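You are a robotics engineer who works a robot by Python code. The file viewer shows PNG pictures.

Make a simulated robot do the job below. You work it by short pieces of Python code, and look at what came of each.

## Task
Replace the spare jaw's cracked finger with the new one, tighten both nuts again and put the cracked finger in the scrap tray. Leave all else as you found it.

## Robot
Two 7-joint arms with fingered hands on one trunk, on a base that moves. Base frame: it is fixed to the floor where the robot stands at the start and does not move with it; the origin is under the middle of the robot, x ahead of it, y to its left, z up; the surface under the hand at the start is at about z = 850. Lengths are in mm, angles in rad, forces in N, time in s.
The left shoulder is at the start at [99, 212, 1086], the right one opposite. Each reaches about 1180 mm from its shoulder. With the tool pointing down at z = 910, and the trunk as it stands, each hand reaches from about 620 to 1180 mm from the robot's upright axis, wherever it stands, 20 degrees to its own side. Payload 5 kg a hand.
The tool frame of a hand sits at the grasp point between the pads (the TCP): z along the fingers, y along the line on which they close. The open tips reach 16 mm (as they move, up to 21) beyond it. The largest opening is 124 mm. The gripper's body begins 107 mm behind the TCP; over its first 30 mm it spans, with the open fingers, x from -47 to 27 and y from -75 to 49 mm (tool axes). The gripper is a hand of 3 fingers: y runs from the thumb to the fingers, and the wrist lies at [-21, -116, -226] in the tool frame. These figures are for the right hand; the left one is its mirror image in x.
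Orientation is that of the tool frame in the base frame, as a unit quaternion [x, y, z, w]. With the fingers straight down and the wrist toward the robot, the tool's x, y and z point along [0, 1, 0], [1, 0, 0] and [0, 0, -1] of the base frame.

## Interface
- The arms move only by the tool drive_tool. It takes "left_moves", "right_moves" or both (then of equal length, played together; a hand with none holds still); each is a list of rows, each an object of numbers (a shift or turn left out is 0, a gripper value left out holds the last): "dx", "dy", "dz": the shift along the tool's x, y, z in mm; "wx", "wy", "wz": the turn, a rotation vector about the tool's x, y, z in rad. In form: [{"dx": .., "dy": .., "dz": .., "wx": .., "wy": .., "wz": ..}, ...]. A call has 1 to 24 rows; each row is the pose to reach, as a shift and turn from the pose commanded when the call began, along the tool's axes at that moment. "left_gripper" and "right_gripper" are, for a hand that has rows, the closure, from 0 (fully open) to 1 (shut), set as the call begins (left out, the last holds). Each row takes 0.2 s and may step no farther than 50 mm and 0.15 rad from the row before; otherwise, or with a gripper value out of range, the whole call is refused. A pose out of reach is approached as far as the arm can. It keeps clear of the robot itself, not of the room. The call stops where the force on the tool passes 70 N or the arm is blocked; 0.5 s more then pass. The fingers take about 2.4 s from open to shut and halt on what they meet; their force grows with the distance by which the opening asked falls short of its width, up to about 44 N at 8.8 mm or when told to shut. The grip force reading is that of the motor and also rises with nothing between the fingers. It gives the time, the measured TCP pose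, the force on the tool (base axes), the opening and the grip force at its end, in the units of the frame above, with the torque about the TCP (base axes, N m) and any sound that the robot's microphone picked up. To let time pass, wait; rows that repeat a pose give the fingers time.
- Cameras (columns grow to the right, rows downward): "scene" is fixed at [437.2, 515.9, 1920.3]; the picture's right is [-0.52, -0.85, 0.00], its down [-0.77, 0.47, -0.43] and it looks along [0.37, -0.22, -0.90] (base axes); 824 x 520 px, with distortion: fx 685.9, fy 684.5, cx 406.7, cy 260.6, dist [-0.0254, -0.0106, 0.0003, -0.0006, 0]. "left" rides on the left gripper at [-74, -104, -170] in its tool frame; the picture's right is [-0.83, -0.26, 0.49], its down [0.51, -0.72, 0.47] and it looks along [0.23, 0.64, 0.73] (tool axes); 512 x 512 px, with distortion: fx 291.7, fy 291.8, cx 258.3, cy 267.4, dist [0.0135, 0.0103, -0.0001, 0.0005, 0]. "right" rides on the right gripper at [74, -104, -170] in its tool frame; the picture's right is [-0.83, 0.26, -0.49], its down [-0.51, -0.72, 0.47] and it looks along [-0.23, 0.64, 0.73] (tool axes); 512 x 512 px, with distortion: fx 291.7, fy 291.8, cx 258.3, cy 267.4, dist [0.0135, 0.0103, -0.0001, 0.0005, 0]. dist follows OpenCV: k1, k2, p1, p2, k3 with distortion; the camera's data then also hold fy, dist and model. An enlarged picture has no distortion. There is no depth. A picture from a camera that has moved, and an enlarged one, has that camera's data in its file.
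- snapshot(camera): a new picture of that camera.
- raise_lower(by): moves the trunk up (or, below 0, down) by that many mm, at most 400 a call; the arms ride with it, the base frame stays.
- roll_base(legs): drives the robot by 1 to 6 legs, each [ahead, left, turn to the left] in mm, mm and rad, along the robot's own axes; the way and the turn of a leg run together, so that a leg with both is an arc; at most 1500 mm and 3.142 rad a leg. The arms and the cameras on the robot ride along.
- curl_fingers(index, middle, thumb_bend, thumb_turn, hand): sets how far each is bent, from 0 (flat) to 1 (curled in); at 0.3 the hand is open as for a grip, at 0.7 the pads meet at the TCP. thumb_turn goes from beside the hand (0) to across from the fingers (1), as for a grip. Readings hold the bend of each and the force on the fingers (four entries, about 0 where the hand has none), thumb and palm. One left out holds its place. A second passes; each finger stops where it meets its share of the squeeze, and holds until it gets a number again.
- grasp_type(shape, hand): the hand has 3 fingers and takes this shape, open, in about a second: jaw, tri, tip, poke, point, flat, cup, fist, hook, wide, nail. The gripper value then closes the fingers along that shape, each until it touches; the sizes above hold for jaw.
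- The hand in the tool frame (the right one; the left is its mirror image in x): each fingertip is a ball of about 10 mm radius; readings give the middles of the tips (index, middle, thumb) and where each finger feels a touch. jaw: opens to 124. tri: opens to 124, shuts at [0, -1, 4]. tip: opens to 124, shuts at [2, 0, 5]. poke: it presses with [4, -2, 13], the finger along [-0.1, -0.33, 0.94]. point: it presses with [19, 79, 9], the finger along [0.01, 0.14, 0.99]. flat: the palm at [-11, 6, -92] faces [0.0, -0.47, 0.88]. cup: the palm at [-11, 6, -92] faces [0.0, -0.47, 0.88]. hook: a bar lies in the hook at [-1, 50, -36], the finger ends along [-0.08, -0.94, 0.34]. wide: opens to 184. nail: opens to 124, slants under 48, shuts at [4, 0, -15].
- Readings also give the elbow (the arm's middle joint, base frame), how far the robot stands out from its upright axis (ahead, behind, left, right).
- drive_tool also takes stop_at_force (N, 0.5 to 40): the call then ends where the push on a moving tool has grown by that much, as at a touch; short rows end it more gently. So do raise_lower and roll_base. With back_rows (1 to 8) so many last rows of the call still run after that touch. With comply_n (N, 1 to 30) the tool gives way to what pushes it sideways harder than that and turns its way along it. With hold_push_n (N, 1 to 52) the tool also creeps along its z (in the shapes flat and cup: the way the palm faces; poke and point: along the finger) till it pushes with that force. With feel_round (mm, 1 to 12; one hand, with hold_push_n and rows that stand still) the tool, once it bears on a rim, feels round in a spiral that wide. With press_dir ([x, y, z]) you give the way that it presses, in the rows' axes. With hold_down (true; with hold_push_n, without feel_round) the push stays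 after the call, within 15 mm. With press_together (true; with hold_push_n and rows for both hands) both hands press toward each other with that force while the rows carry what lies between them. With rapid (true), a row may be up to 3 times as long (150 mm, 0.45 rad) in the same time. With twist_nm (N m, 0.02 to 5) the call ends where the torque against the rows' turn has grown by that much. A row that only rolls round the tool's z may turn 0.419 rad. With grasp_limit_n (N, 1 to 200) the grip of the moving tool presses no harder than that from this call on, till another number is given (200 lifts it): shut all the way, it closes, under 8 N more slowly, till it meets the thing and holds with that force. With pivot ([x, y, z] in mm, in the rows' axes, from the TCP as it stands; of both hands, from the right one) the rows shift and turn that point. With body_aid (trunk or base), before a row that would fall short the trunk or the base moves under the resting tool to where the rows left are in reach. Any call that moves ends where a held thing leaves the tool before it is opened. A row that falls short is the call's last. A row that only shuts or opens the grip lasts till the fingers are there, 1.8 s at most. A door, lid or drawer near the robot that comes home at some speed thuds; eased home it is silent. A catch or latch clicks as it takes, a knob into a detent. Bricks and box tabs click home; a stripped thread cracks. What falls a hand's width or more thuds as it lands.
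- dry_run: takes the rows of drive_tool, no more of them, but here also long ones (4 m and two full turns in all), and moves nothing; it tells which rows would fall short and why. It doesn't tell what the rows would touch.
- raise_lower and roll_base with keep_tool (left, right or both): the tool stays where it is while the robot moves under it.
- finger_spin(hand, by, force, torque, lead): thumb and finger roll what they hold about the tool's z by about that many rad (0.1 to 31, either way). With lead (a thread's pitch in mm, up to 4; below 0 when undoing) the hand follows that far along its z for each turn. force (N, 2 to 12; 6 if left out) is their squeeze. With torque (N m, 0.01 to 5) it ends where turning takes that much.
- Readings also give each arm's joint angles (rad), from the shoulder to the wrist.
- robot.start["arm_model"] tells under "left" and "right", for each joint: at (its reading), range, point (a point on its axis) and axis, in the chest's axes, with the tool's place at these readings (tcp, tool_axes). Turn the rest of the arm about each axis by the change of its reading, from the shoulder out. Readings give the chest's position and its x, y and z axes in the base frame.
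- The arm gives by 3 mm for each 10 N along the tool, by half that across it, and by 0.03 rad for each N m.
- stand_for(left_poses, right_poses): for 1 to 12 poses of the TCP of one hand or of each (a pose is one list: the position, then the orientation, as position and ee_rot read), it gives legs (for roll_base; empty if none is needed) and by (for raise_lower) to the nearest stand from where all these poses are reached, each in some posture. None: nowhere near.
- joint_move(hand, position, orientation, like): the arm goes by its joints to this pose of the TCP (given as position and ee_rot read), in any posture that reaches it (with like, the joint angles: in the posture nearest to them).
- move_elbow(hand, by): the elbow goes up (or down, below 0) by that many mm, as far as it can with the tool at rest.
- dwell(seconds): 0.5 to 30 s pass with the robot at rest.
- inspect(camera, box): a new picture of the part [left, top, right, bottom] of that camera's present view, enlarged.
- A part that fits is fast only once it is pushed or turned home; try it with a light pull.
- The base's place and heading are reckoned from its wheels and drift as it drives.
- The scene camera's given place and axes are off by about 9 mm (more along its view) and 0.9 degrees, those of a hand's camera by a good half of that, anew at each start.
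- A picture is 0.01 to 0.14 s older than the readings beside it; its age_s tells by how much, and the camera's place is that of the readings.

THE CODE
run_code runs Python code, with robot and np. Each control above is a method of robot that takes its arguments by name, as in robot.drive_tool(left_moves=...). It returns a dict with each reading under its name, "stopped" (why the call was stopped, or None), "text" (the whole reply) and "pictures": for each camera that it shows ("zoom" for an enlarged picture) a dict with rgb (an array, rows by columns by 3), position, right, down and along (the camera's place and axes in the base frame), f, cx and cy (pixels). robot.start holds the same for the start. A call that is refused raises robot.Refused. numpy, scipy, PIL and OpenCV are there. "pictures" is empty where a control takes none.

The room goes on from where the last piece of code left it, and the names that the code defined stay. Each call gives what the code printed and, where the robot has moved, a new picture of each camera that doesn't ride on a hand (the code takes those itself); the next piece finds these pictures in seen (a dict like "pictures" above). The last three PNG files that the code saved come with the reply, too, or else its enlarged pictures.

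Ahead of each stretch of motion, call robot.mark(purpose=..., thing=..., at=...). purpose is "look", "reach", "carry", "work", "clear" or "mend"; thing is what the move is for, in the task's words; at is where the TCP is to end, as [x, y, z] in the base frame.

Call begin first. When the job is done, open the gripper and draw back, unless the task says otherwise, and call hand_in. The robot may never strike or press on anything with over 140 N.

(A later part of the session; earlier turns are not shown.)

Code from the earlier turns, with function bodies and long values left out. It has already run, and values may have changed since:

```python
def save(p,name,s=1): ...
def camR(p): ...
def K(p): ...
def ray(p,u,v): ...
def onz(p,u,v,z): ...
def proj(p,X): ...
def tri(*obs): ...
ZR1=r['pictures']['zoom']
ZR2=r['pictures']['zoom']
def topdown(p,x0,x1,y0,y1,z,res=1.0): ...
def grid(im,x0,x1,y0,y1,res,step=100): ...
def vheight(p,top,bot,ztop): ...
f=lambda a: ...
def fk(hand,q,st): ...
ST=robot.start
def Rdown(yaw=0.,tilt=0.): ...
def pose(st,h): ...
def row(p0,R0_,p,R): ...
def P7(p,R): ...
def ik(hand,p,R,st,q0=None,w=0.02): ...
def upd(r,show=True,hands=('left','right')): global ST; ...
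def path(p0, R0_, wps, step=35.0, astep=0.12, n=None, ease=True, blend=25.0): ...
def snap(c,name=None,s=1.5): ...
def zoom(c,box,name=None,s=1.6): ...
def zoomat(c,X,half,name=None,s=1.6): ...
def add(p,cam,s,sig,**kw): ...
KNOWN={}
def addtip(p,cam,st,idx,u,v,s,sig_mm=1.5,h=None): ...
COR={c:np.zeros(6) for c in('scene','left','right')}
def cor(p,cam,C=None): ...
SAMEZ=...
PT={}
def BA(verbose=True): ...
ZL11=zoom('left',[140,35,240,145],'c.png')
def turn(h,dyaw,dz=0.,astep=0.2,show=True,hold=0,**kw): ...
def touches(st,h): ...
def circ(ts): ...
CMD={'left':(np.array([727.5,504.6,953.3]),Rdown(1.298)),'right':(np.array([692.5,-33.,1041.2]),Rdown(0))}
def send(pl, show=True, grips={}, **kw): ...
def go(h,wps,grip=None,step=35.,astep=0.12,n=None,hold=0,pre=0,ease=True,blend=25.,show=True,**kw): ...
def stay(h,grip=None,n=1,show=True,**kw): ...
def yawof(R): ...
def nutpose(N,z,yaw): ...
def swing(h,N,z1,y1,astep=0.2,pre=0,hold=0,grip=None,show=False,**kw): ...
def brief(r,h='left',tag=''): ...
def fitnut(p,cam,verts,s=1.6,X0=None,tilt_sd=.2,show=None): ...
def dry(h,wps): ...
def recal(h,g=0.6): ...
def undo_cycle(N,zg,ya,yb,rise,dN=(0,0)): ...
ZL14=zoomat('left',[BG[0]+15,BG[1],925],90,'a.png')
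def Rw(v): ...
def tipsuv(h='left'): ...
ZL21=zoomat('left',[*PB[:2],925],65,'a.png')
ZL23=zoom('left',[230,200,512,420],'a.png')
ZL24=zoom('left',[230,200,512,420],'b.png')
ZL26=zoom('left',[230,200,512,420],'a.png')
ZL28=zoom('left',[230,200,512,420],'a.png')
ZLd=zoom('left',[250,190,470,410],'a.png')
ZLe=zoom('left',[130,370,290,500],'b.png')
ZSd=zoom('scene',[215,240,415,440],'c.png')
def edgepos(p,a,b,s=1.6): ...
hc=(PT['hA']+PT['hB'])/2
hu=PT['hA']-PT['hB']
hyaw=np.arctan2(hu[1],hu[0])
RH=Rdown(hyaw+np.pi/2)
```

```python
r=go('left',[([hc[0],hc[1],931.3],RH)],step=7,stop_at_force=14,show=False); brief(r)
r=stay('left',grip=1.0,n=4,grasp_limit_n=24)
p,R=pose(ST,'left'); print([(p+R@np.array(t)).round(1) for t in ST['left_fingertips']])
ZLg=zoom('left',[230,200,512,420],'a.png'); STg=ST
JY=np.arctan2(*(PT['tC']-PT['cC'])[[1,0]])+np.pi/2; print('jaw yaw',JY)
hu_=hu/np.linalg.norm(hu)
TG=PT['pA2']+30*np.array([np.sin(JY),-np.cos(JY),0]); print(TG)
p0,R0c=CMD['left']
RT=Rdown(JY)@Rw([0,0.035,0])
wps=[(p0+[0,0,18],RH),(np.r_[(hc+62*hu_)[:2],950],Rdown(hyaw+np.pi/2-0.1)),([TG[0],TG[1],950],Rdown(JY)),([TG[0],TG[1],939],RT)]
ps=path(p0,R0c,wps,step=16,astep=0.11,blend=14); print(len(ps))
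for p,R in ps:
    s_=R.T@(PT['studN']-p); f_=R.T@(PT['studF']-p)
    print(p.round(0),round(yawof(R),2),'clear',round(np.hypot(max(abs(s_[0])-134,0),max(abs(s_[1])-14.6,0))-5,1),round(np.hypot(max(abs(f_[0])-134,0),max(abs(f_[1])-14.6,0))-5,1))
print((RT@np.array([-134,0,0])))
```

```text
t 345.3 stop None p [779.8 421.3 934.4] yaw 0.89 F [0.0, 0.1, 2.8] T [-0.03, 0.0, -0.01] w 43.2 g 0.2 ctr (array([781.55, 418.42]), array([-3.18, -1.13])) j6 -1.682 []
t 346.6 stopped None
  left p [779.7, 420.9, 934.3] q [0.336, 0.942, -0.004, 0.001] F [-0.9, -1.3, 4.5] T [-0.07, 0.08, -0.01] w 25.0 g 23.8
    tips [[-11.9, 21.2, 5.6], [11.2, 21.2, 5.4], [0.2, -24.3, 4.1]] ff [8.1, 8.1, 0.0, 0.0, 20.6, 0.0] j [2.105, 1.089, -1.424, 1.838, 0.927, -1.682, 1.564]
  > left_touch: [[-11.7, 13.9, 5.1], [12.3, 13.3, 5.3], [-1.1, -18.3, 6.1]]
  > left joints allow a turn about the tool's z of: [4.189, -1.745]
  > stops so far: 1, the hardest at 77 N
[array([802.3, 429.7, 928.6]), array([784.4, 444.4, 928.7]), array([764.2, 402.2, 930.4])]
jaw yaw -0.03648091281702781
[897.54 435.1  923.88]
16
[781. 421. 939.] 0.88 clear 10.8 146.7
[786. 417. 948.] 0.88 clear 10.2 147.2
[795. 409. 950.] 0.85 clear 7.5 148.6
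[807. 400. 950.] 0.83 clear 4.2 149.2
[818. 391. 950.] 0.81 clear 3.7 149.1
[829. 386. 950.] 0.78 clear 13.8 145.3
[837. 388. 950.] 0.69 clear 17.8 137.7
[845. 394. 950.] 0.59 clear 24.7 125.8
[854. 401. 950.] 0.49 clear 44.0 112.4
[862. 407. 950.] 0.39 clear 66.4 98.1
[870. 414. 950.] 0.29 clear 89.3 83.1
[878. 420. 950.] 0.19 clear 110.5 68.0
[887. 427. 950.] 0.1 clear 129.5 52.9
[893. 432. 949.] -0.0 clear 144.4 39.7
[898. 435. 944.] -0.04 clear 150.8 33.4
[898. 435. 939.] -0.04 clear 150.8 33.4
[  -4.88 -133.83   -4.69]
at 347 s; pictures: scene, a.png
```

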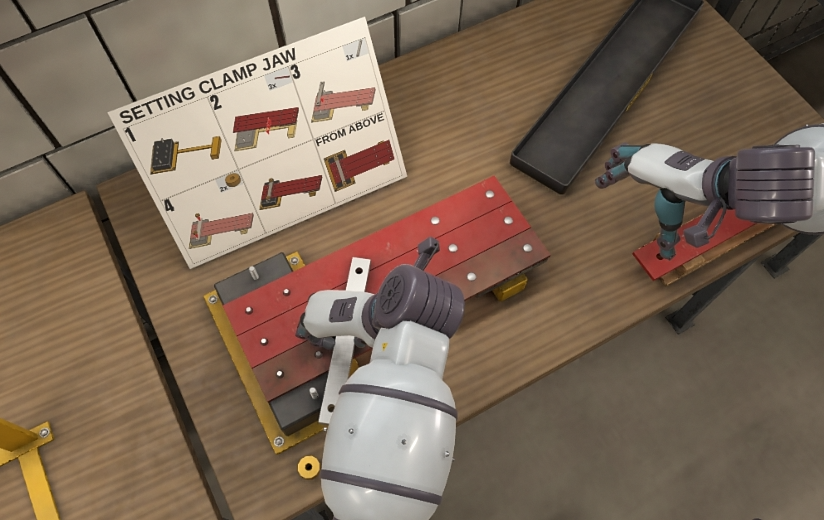

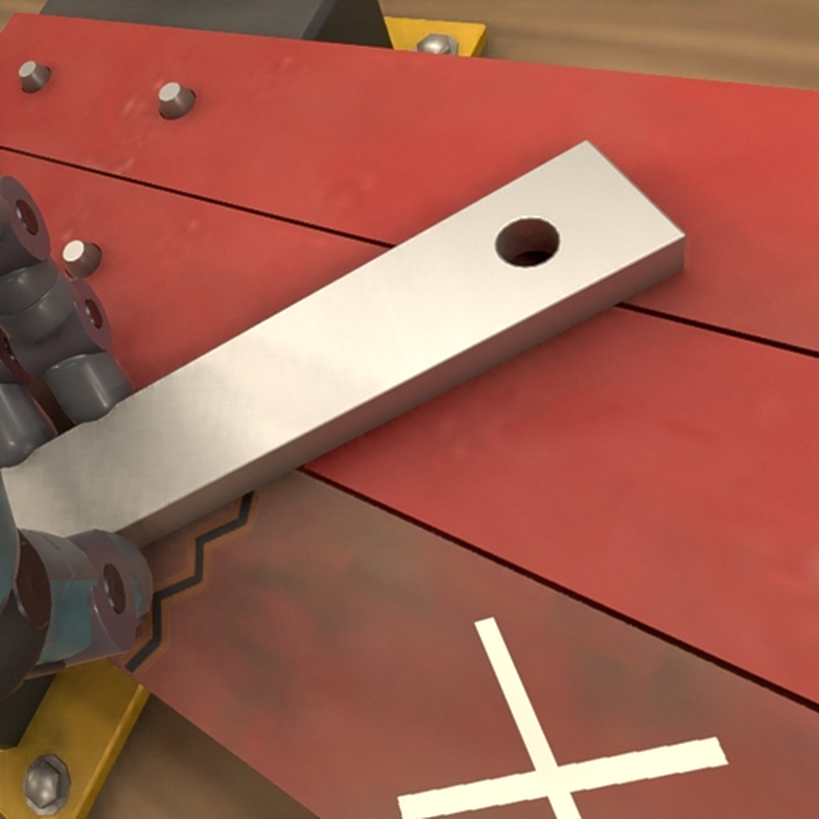

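```python
hv_=np.array([-hu_[1],hu_[0],0])
wps=[(p0+[0,0,18],RH),(np.r_[(hc+66*hu_-2*hv_)[:2],950],Rdown(hyaw+np.pi/2+0.0)),([TG[0]+2.0,TG[1],950],Rdown(JY)),([TG[0]+2.0,TG[1],938.5],RT)]
ps=path(p0,R0c,wps,step=18,astep=0.12,blend=12); print(len(ps))
print(min(np.hypot(max(abs((R.T@(PT['studN']-p))[0])-134,0),max(abs((R.T@(PT['studN']-p))[1])-14.6,0))-5 for p,R in ps))
robot.mark(purpose='carry',thing='clamp bar',at=[float(TG[0]+2),float(TG[1]),940])
r=send({'left':ps})
ZLh=zoom('left',[230,200,512,420],'a.png'); STh=ST; Lh=snap('left','b.png'); ZSh=zoom('scene',[195,200,405,360],'c.png')
```

```text
15
10.82328764498486
t 350.1 stopped None
  left p [900.6, 436.4, 938.5] q [0.718, 0.696, 0.012, -0.01] F [1.1, 0.0, -5.1] T [-0.02, -0.05, -0.01] w 23.2 g 23.8
    tips [[-12.6, 22.1, 4.7], [11.9, 22.1, 5.4], [-0.1, -22.9, 3.0]] ff [11.2, 11.3, 0.1, 0.0, 21.7, 0.0] j [2.105, 1.026, -1.391, 1.457, 1.234, -1.108, 0.435]
  > left_touch: [[-12.3, 14.8, 5.7], [11.5, 15.3, 5.1], [-0.2, -15.1, 2.9]]
  > left joints allow a turn about the tool's z of: [1.745, -2.618]
  > stops so far: 1, the hardest at 77 N
at 350 s; pictures: scene, a.png, b.png, c.png
```

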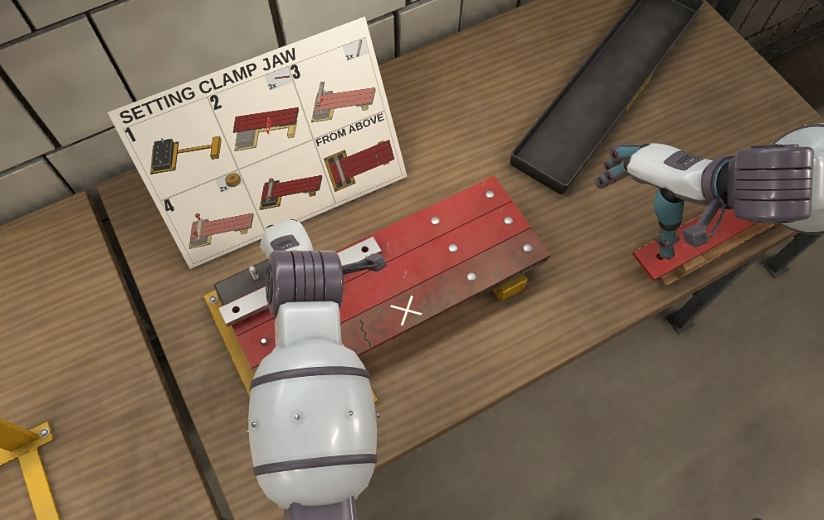

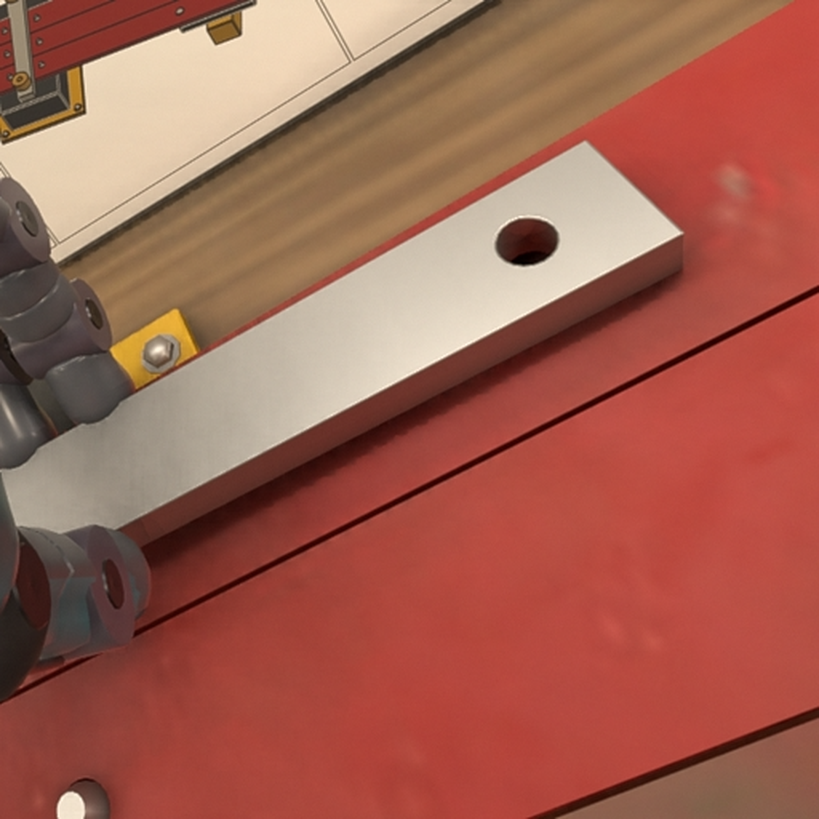

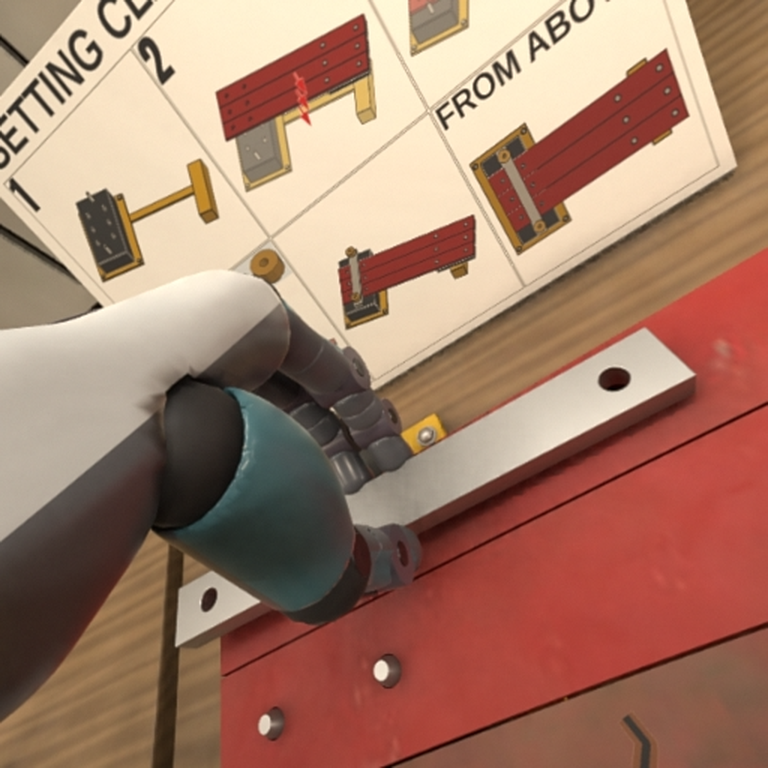

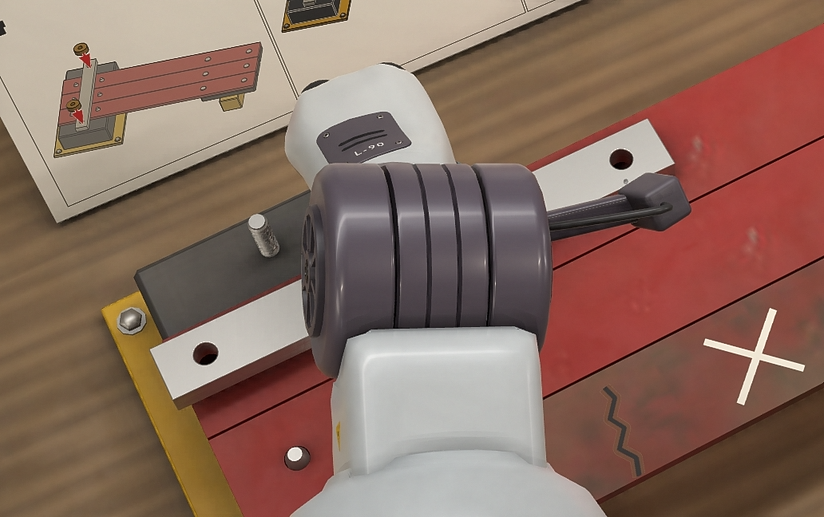

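```python
def T2(*obs): return tri(*[(cor(p,c),(u+.5)/s-.5,(v+.5)/s-.5) for p,c,s,u,v in obs])
h1=T2((ZLh,'left',1.6,527,240),(ZSh,'scene',1,621.5,159.5)); h2=T2((Lh,'left',1.5,209,599),(ZSh,'scene',1,205.5,353.5)); print(h1,h2)
a,b=h1[0],h2[0]; t_=(PT['pA2'][1]-a[1])/(b[1]-a[1]); at=a+(b-a)*t_; print('bar line at pin',at,PT['pA2'])
dx=float(np.clip(PT['pA2'][0]-at[0],-4,4))
p,R=CMD['left']
r=go('left',[(p+[dx-0.5,0,0.5],R),(p+[dx-0.5,0,-2.5],R)],n=3,hold=2,blend=0)
ZLi=zoom('left',[230,200,512,420],'a.png')
```

```text
(array([895.69, 323.34, 931.76]), [0.3, 0.3]) (array([902.23, 546.25, 941.87]), [0.2, 0.2])
bar line at pin [899.85 465.08 938.19] [898.63 465.08 923.88]
t 351.1 stopped None
  left p [898.1, 435.8, 938.8] q [0.718, 0.696, 0.012, -0.009] F [2.5, -1.6, 2.2] T [-0.02, -0.07, 0.02] w 22.9 g 23.5
    tips [[-12.6, 22.1, 4.7], [11.9, 22.1, 5.4], [-0.1, -22.9, 3.0]] ff [11.8, 13.1, 0.0, 0.0, 22.5, 0.0] j [2.101, 1.03, -1.389, 1.463, 1.232, -1.107, 0.438]
  > left_touch: [[-11.7, 14.9, 5.2], [11.4, 15.4, 5.2], [0.2, -15.5, 2.9]]
  > left joints allow a turn about the tool's z of: [1.745, -2.618]
  > stops so far: 1, the hardest at 77 N
at 351 s; pictures: scene, a.png
```

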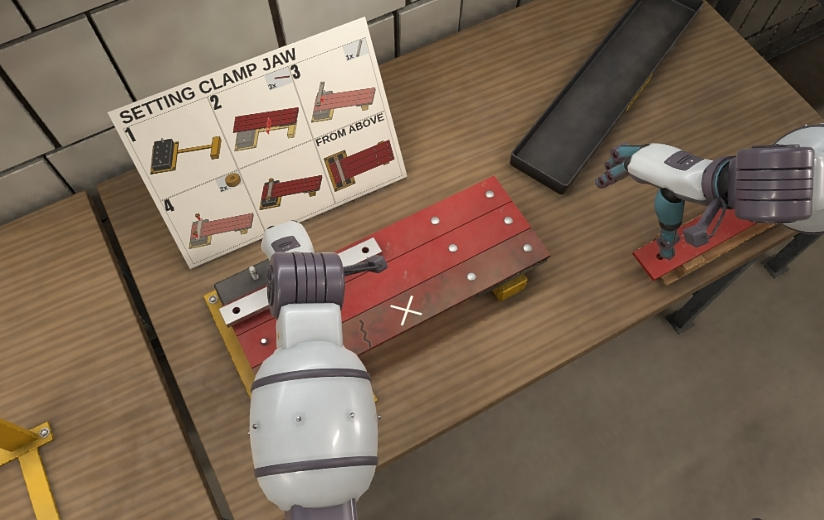

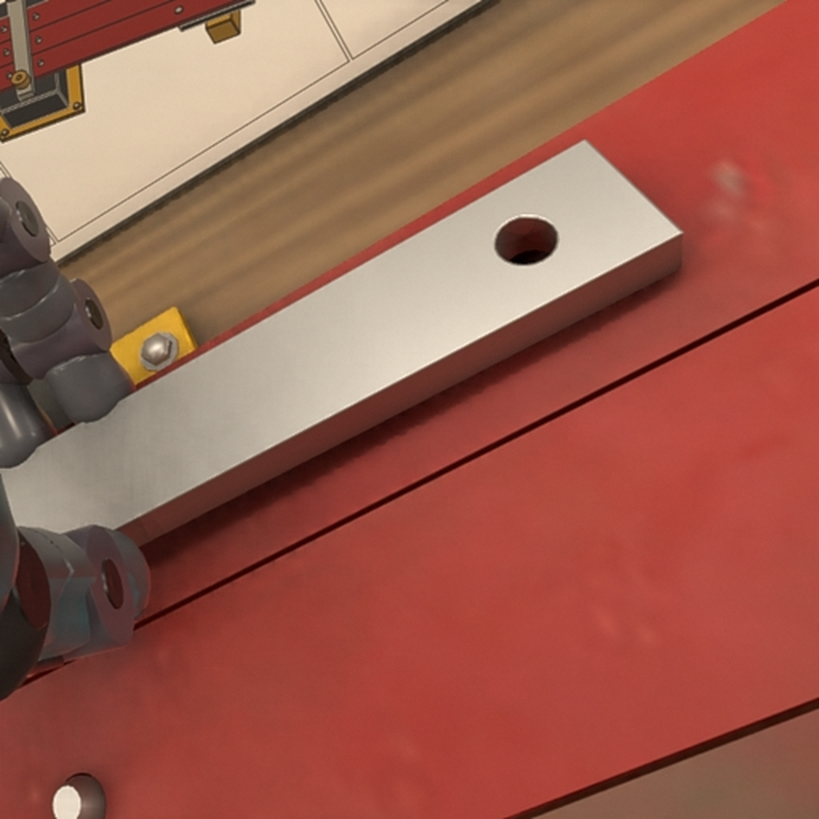

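```python
qz=cor(ZR2,'right')
print('plate thick',vheight(qz,f((506,572)),f((504,580)),917.8)[1],'pad bottom',vheight(qz,f((506,572)),f((497,595)),917.8)[1])
for a in[(177,527),(319,603)]: print('support foot',onz(qz,*f(a),850.5))
B_=onz(qz,*f((319,603)),850.5); o,w=ray(qz,*f((326,548))); t=((B_[:2]-o[:2])@w[:2])/(w[:2]@w[:2]); print('support top',o+t*w)
print('pad start',onz(qz,*f((59,354)),900))
def simpath(h,ps,st,q=None):
    q=np.array(st[h+'_joint angles']) if q is None else q
    for p,R in ps:
        q,e1,e2,el=ik(h,np.array(p,float),R,st,q); print(np.round(p),q,e1,e2,el)
    return q
RK=Rdown(1.15,0.8); THUMB=np.array([0.2,-38.5,3.0])
TB=np.array([770,72,876.])
PKh=TB-RK@THUMB; print(PKh,'cam',PKh+RK@[74,-104,-170],'wrist',PKh+RK@[-21,-116,-226])
CMD['right']=pose(ST,'right')
ps=path(*CMD['right'],[(PKh+[-25,-60,60],RK),(PKh+[-14,-32,0],RK),(PKh,RK)],step=40,astep=0.2)
q=simpath('right',ps,ST)
print(dry('right',ps))
```

```text
plate thick 5.358849461887758 pad bottom 16.64380015759889
support foot [730.98 159.45 850.5 ]
support foot [729.72 111.31 850.5 ]
support top [729.39 112.01 892.45]
pad start [740.67 198.68 900.  ]
[780.26  94.44 905.71] cam [633.3  -52.78 949.54] wrist [ 700.19 -135.89  979.95]
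[ 696.  -29. 1035.] [ 1.88  0.56 -0.93  2.11  0.88 -1.86  1.11] 0.0 0.0 [ 502. -440. 1026.]
[ 705.  -20. 1025.] [ 1.81  0.61 -0.91  2.15  0.84 -1.67  1.01] 0.0 0.0 [ 483. -461. 1004.]
[ 713.  -11. 1016.] [ 1.74  0.65 -0.88  2.17  0.82 -1.47  0.9 ] 0.0 0.0 [ 462. -481.  982.]
[ 721.   -2. 1006.] [ 1.67  0.7  -0.86  2.17  0.82 -1.26  0.78] 0.0 0.0 [ 441. -497.  962.]
[729.   6. 997.] [ 1.6   0.73 -0.85  2.14  0.86 -1.03  0.63] 0.0 0.0 [ 421. -511.  945.]
[737.  15. 987.] [ 1.55  0.76 -0.86  2.1   0.96 -0.81  0.43] 0.0 0.0 [ 405. -520.  934.]
[745.  24. 977.] [ 1.53  0.77 -0.88  2.03  1.17 -0.61  0.14] 0.0 0.0 [ 397. -525.  929.]
[752.  32. 967.] [ 1.45  0.72 -0.81  1.94  1.51 -0.55 -0.33] 0.0 0.0 [ 391. -509.  898.]
[760.  46. 941.] [ 1.41  0.68 -0.81  1.89  1.59 -0.54 -0.48] 0.0 0.0 [ 392. -492.  878.]
[766.  62. 913.] [ 1.39  0.64 -0.83  1.85  1.58 -0.52 -0.52] 0.0 0.0 [ 394. -477.  864.]
[775.  83. 906.] [ 1.41  0.6  -0.85  1.81  1.55 -0.51 -0.52] 0.0 0.0 [ 405. -459.  860.]
[780.  94. 906.] [ 1.42  0.58 -0.86  1.79  1.53 -0.51 -0.51] 0.0 0.0 [ 412. -449.  859.]
every row is in reach
right fingertips at the last pose, as now bent (base frame): [[794.0, 146.0, 954.0], [818.0, 137.0, 954.0], [761.0, 50.0, 853.0]]
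at 351 s; pictures: scene
```

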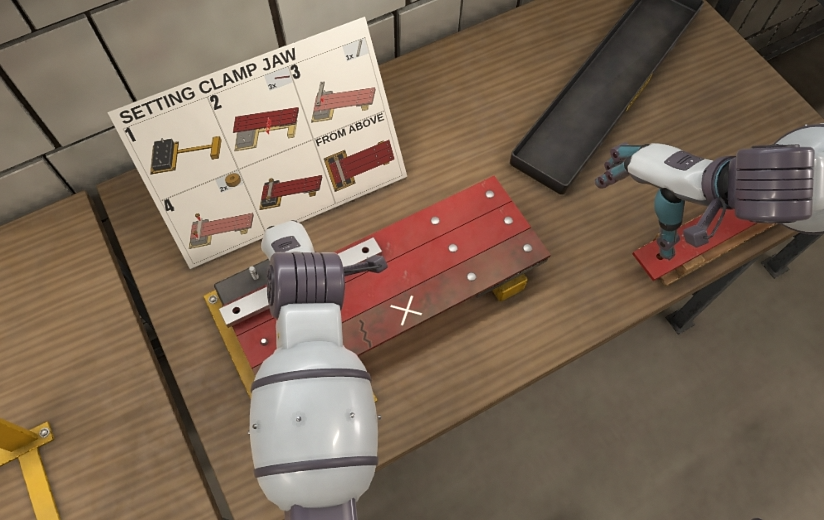

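```python
RK=Rdown(1.15,0.72); TB=np.array([770,72,873.]); PKh=TB-RK@THUMB; print(PKh,'cam',PKh+RK@[74,-104,-170],'wrist',PKh+RK@[-21,-116,-226])
ju=np.array([np.sin(JY),-np.cos(JY),0]); jv=np.array([np.cos(JY),np.sin(JY),0])   # ju: root->tip, jv: near->far
ROOT=(PT['cC']+PT['cBC'])/2; print(ROOT,ROOT+505*ju)
GC=ROOT+266*ju
robot.mark(purpose='reach',thing='cracked finger',at=[float(GC[0]),float(GC[1]),985])
pl,Rl=CMD['left']
psL=[CMD['left']]*3+path(pl,Rl,[(pl+[0,0,50],Rl),([GC[0],GC[1],995],Rdown(JY))],n=12,blend=25)
psR=path(*CMD['right'],[(PKh+[-20,-45,85],RK)],n=15)
r=send({'left':psL,'right':psR},grips={'left':0.32,'right':0.53})
print(r['right_elbow'],r['left_elbow'])
Rr1=snap('right','a.png'); Ll1=snap('left','b.png'); STi=ST
```

```text
[781.2   96.53 900.64] cam [635.93 -46.92 959.87] wrist [ 703.87 -127.67  994.06]
[785.04 567.06 917.81] [766.63  62.39 917.81]
t 355.8 stopped None
  left p [775.9, 302.2, 996.4] q [0.719, 0.695, -0.001, 0.001] F [0.2, -0.5, -0.2] T [-0.03, 0.03, 0.0] w 84.9 g 0.0
    tips [[-11.8, 51.2, 5.5], [11.3, 51.7, 4.4], [-0.1, -52.5, 3.9]] ff [0.0, 0.0, 0.0, 0.0, 0.0, 0.0] j [2.155, 1.094, -1.351, 1.915, 1.178, -1.312, 0.81]
  right p [763.6, 51.8, 986.4] q [0.196, 0.914, 0.347, 0.073] F [1.2, 0.7, 0.6] T [0.02, -0.01, 0.01] w 58.9 g 0.0
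    tips [[8.2, 38.7, 5.4], [-16.0, 39.3, 4.1], [-0.1, -39.4, 3.4]] ff [0.1, 0.1, 0.1, 0.0, 0.0, 0.0] j [1.576, 0.696, -0.895, 1.888, 1.524, -0.6, -0.297]
  > left joints allow a turn about the tool's z of: [3.491, -2.618]
  > right joints allow a turn about the tool's z of: [2.793, -2.967]
  > stops so far: 1, the hardest at 77 N
[423.5, -498.9, 932.3] [342.0, 620.3, 1133.4]
at 356 s; pictures: scene, a.png, b.png
```

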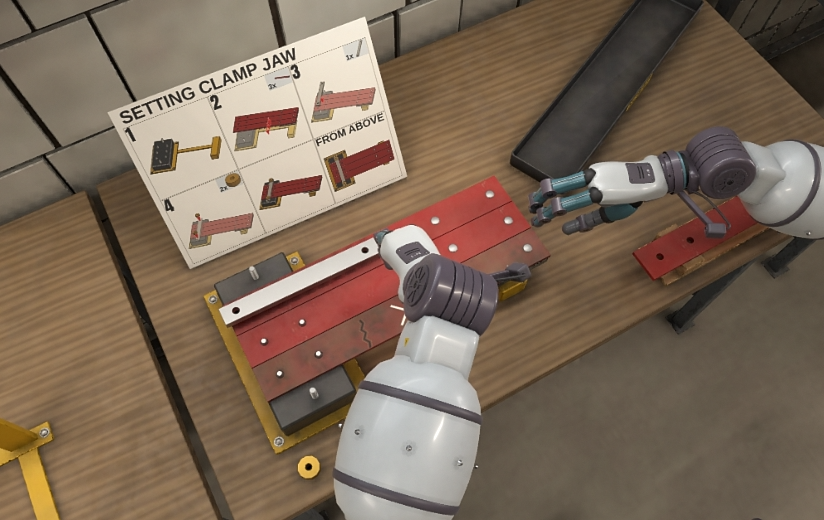

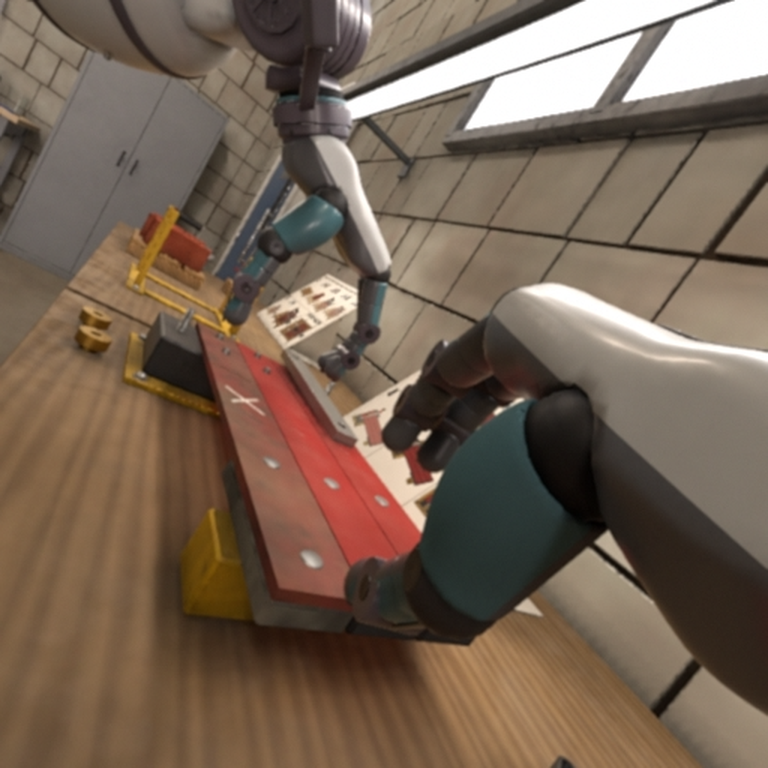

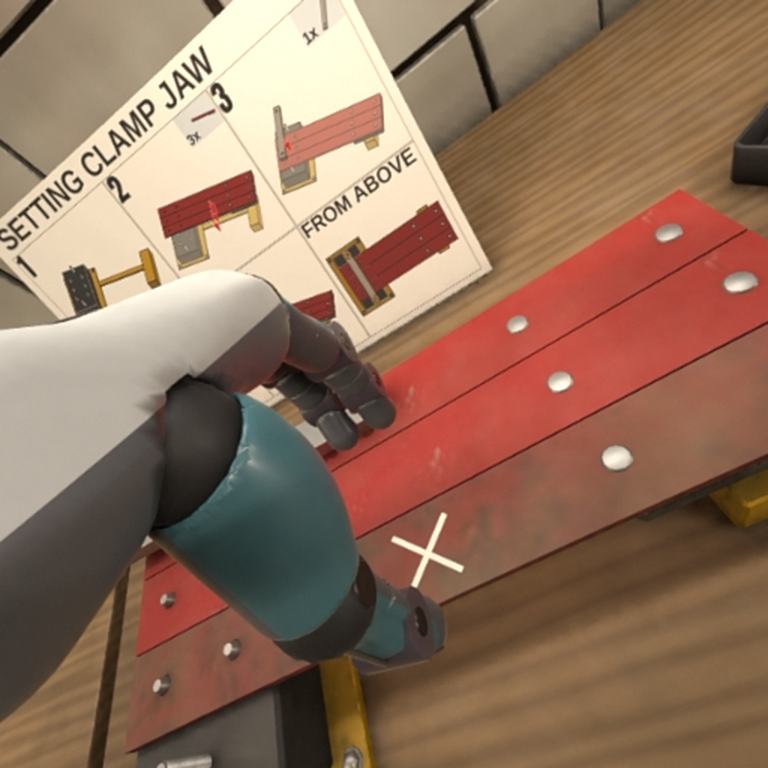

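```python
ZR3=zoom('right',[110,290,300,440],'a.png'); ZR4=zoom('right',[40,180,240,330],'b.png'); ZS10=zoom('scene',[610,185,790,300],'c.png')
robot.mark(purpose='reach',thing="cracked finger's tip",at=[781,96,901])
r=upd(robot.move_elbow(hand='right',by=220),hands=('right',)); print(r['right_elbow'])
```

```text
t 358.5 stopped None
  right p [763.5, 52.0, 986.1] q [0.197, 0.915, 0.346, 0.072] F [-0.6, 0.3, -0.6] T [0.01, 0.02, 0.0] w 58.9 g 0.2
    tips [[8.2, 38.7, 5.4], [-16.0, 39.3, 4.1], [-0.1, -39.4, 3.4]] ff [0.0, 0.0, 0.0, 0.1, 0.0, 0.0] j [2.253, 0.817, -1.785, 1.89, 2.688, -0.091, -1.119]
  > stops so far: 1, the hardest at 77 N
[445.2, -534.4, 1148.0]
at 358 s; pictures: scene, a.png, b.png, c.png
```

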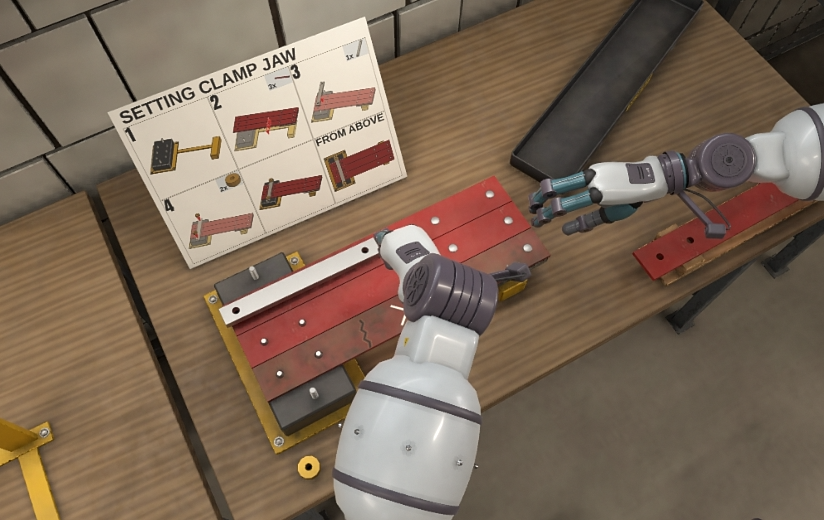

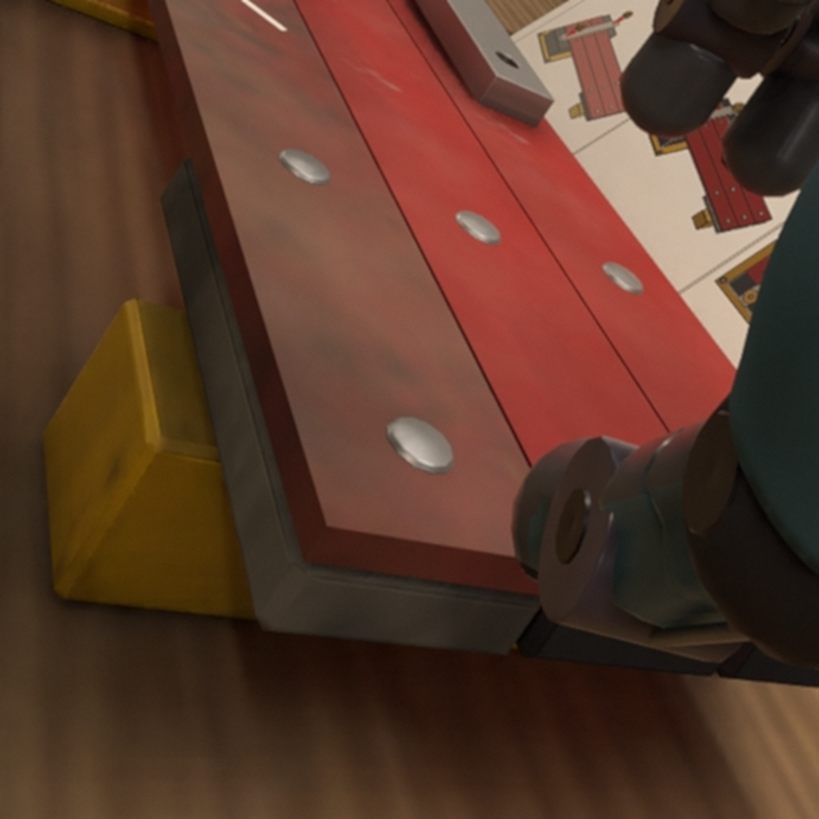

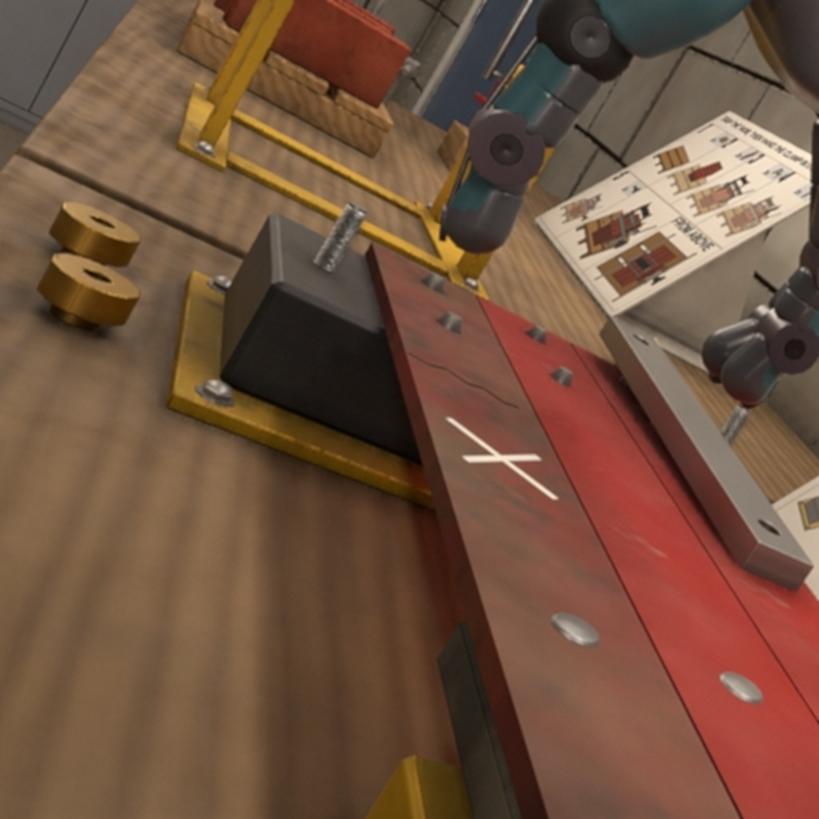

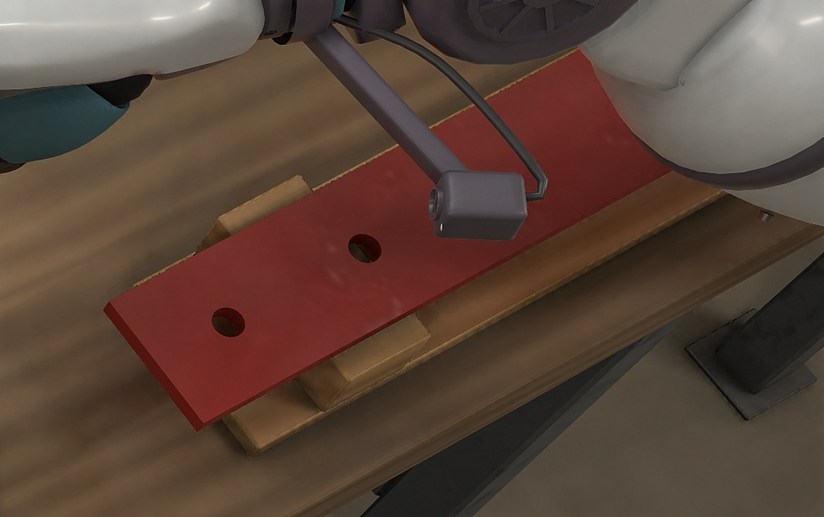

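```python
add(ZR3,'right',1.6,2.5,tC=(326,526),rC2=(420,445),rC1=(304,167),rB1=(478,227),rA1=(622,277))
add(ZR4,'right',1.6,2.5,cross=(500,457),nut2=(98,273),studN=(355,208),pC2=(454,315),pB2=(566,370),boltNR=(215,393))
add(Ll1,'left',1.5,1.2,cross=(427,555),rC1=(617.5,458),rB1=(560,382),rA1=(517,324),rA2=(668,233),rB2=(740,282),tA=(680,190),pC2=(229,648),pC1=(159,684),pB1=(165,598),signBR=(492,269))
add(ZS10,'scene',1,2,nw1=(110,300),nw2=(205,424),nh1=(228.5,322),nh2=(365,248))
add(ZL11,'left',1.6,2.5,nh1=(476,507),nh2=(433,444))
add(ZR1,'right',1.6,2,nh2=(426,587))
addtip(ZR3,'right',STi,0,668,92,1.6,2.0)
SAMEZ[5]+=['nh1','nh2']
BA(False); print({c:(COR[c][:3],COR[c][3:]*1000) for c in COR})
for k in('tC','tA','rC1','rC2','cC','pC1','pC2','nw1','nw2','nh1','nh2'): print(k,PT[k])
qz=cor(ZR3,'right')
print('plate thick',vheight(qz,f((326,526)),f((305,562)),PT['tC'][2])[1],'pad bottom',vheight(qz,f((326,526)),f((262,628)),PT['tC'][2]))
ps=path(*CMD['right'],[(PKh+[-8,-30,0],RK),(PKh,RK)],step=20)
q=simpath('right',ps,ST)
print(dry('right',ps))
```

```text
{'scene': (array([-3.35,  0.71, -8.04]), array([  1.4 ,  -2.56, -10.79])), 'left': (array([-0.47, -4.32,  4.64]), array([ 0.13, -0.41,  0.85])), 'right': (array([-1.41, -4.87, -6.96]), array([ 2.06, -0.72, -4.81]))}
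tC [738.44  61.88 917.51]
tA [913.47  56.5  917.55]
rC1 [772.21 195.65 917.5 ]
rC2 [768.69  87.88 917.45]
cC [756.16 568.3  917.61]
pC1 [783.6  533.73 923.76]
pC2 [781.16 468.94 923.78]
nw1 [677.85 -71.13 896.84]
nw2 [620.01 -68.9  896.78]
nh1 [ 647.9  -103.62  896.83]
nh2 [ 645.71 -168.8   896.84]
plate thick 7.664019666655463 pad bottom (array([737.82,  61.25, 917.51]), np.float64(22.371259204744888), np.float64(0.48733939979448127))
[763.  53. 976.] [ 2.24  0.81 -1.78  1.89  2.68 -0.09 -1.13] 0.0 0.0 [ 445. -535. 1143.]
[765.  56. 959.] [ 2.19  0.81 -1.76  1.88  2.67 -0.09 -1.15] 0.0 0.0 [ 448. -532. 1128.]
[767.  59. 941.] [ 2.15  0.8  -1.74  1.86  2.66 -0.09 -1.17] 0.0 0.0 [ 451. -529. 1112.]
[770.  62. 924.] [ 2.1   0.79 -1.72  1.85  2.65 -0.09 -1.19] 0.0 0.0 [ 453. -525. 1097.]
[772.  67. 910.] [ 2.07  0.78 -1.7   1.83  2.64 -0.09 -1.21] 0.0 0.0 [ 456. -521. 1084.]
[776.  78. 901.] [ 2.05  0.75 -1.7   1.81  2.64 -0.08 -1.21] 0.0 0.0 [ 462. -511. 1077.]
[780.  91. 901.] [ 2.06  0.72 -1.7   1.8   2.64 -0.06 -1.21] 0.0 0.0 [ 471. -501. 1078.]
[781.  97. 901.] [ 2.06  0.71 -1.71  1.79  2.64 -0.06 -1.21] 0.0 0.0 [ 474. -496. 1079.]
every row is in reach
right fingertips at the last pose, as now bent (base frame): [[788.0, 130.0, 923.0], [810.0, 120.0, 923.0], [771.0, 71.0, 872.0]]
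at 358 s; pictures: scene
```

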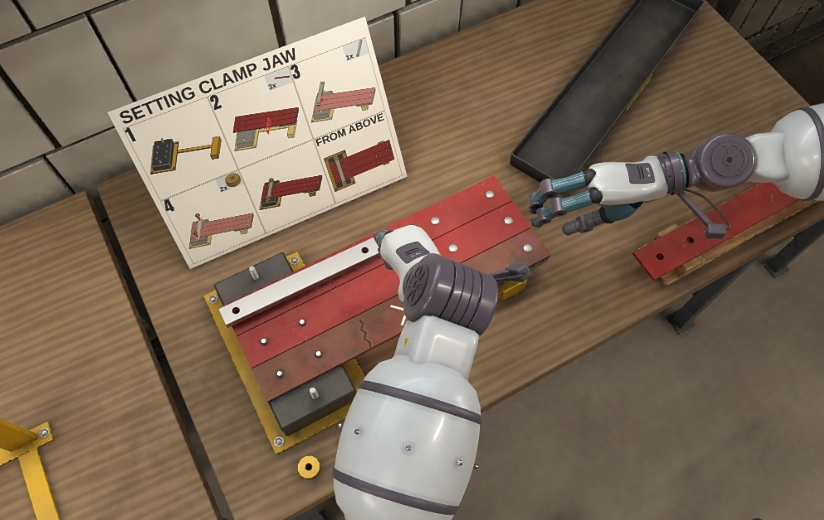

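```python
THUMB=np.array([0.,-45,3.3]); TB=np.array([769.5,69,873.5]); PKh=TB-RK@THUMB; print(PKh)
CMD['right']=(CMD['right'][0]+0.6*(np.array(ST['right_position'])-CMD['right'][0]),CMD['right'][1])
r=go('right',[(PKh+[-10,-36,40],RK),(PKh+[-8,-28,1],RK)],grip=0.44,step=18,blend=10)
print(r['right_elbow']); p,R=pose(ST,'right'); print([(p+R@np.array(t)).round(1) for t in ST['right_fingertips']])
Rr2=snap('right','a.png'); ZS11=zoom('scene',[480,130,780,320],'b.png')
```

```text
[782.43  97.89 905.65]
t 360.1 stopped None
  right p [774.4, 70.5, 906.8] q [0.197, 0.915, 0.345, 0.072] F [0.2, -0.4, 0.8] T [-0.01, 0.03, 0.0] w 67.2 g 0.1
    tips [[8.9, 44.1, 4.3], [-16.1, 44.0, 5.6], [-0.2, -44.5, 2.6]] ff [0.0, 0.0, 0.0, 0.0, 0.0, 0.1] j [2.039, 0.77, -1.662, 1.824, 2.417, -0.094, -0.995]
  > right joints allow a turn about the tool's z of: [0.698, -2.967]
  > stops so far: 1, the hardest at 77 N
[454.0, -520.1, 1068.7]
[array([781.1, 106.9, 932.7]), array([804.3,  97.4, 931.5]), array([761.4,  41.5, 875.5])]
at 360 s; pictures: scene, a.png, b.png
```

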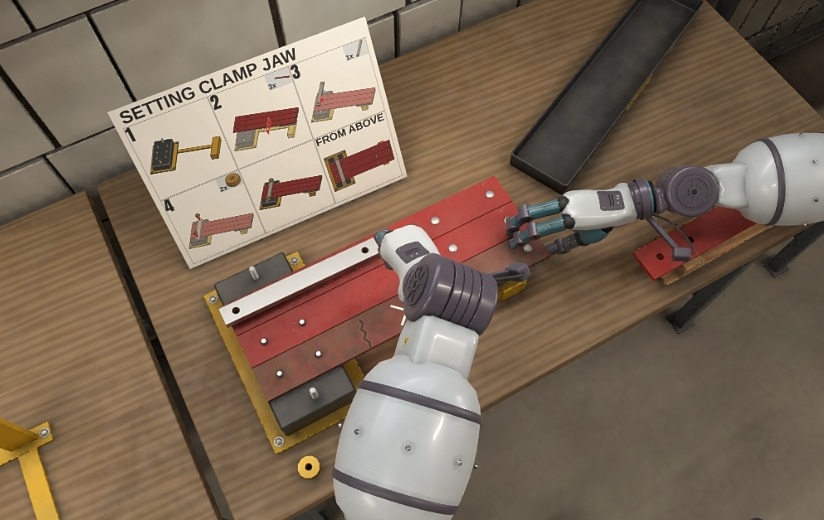

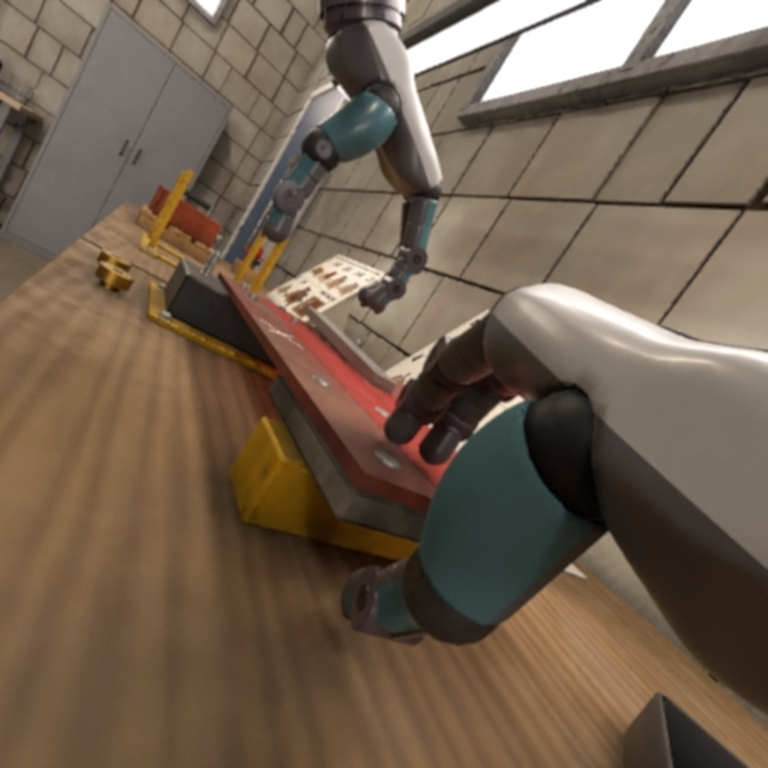

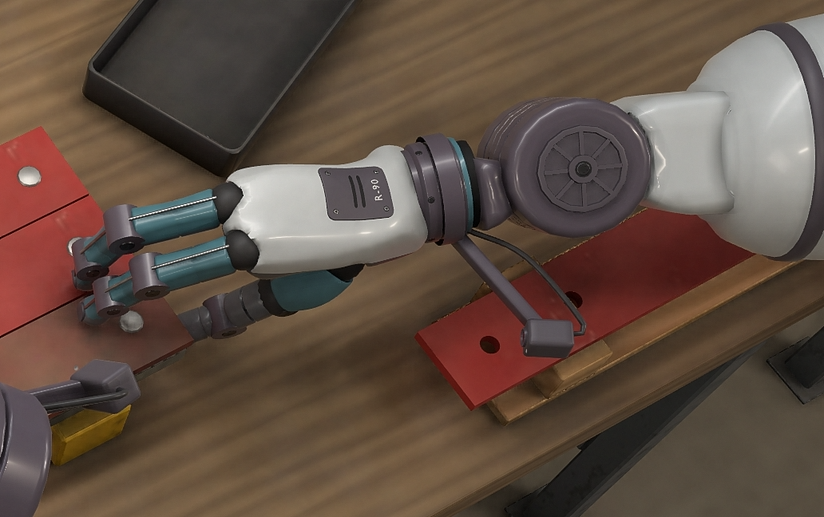

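```python
r=go('right',[(PKh+[0,1,0],RK)],step=8,stop_at_force=6)
p,R=pose(ST,'right'); print([(p+R@np.array(t)).round(1) for t in ST['right_fingertips']])
if not r['stopped']:
    robot.mark(purpose='work',thing="cracked finger's tip",at=[782,99,960])
    r=go('right',[(PKh+[0,2,30],RK)],step=6,hold=3,stop_at_force=22)
Rr3=snap('right','a.png'); ZS12=zoom('scene',[235,290,385,410],'b.png'); Ll3=snap('left','c.png')
```

```text
t 362.0 stopped None
  right p [781.6, 99.4, 906.2] q [0.197, 0.915, 0.345, 0.072] F [-0.9, -0.4, -0.4] T [0.02, -0.02, 0.0] w 67.5 g 0.1
    tips [[8.9, 44.1, 4.3], [-16.1, 44.0, 5.6], [-0.6, -45.7, 3.6]] ff [0.0, 0.0, 0.1, 0.0, 0.6, 0.0] j [2.063, 0.709, -1.693, 1.792, 2.405, -0.061, -0.963]
  > right_touch: [-, -, [5.0, -41.9, -19.1]]
  > right joints allow a turn about the tool's z of: [0.698, -2.967]
  > stops so far: 1, the hardest at 77 N
[array([788.3, 135.8, 932.1]), array([811.5, 126.3, 930.9]), array([768.9,  70. , 873.3])]
t 364.7 stopped None
  right p [782.7, 96.6, 930.8] q [0.195, 0.914, 0.349, 0.073] F [-1.3, -12.2, -14.8] T [0.26, -0.22, 0.16] w 70.8 g 0.1
    tips [[8.9, 44.1, 4.3], [-16.1, 44.0, 5.6], [-0.5, -47.6, 3.0]] ff [0.0, 0.1, 0.0, 0.0, 19.1, 0.0] j [2.108, 0.717, -1.702, 1.805, 2.402, -0.066, -0.925]
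  > right_touch: [-, -, [1.2, -43.4, -10.0]]
  > right joints allow a turn about the tool's z of: [0.698, -2.967]
  > stops so far: 1, the hardest at 77 N
at 365 s; pictures: scene, a.png, b.png, c.png
```

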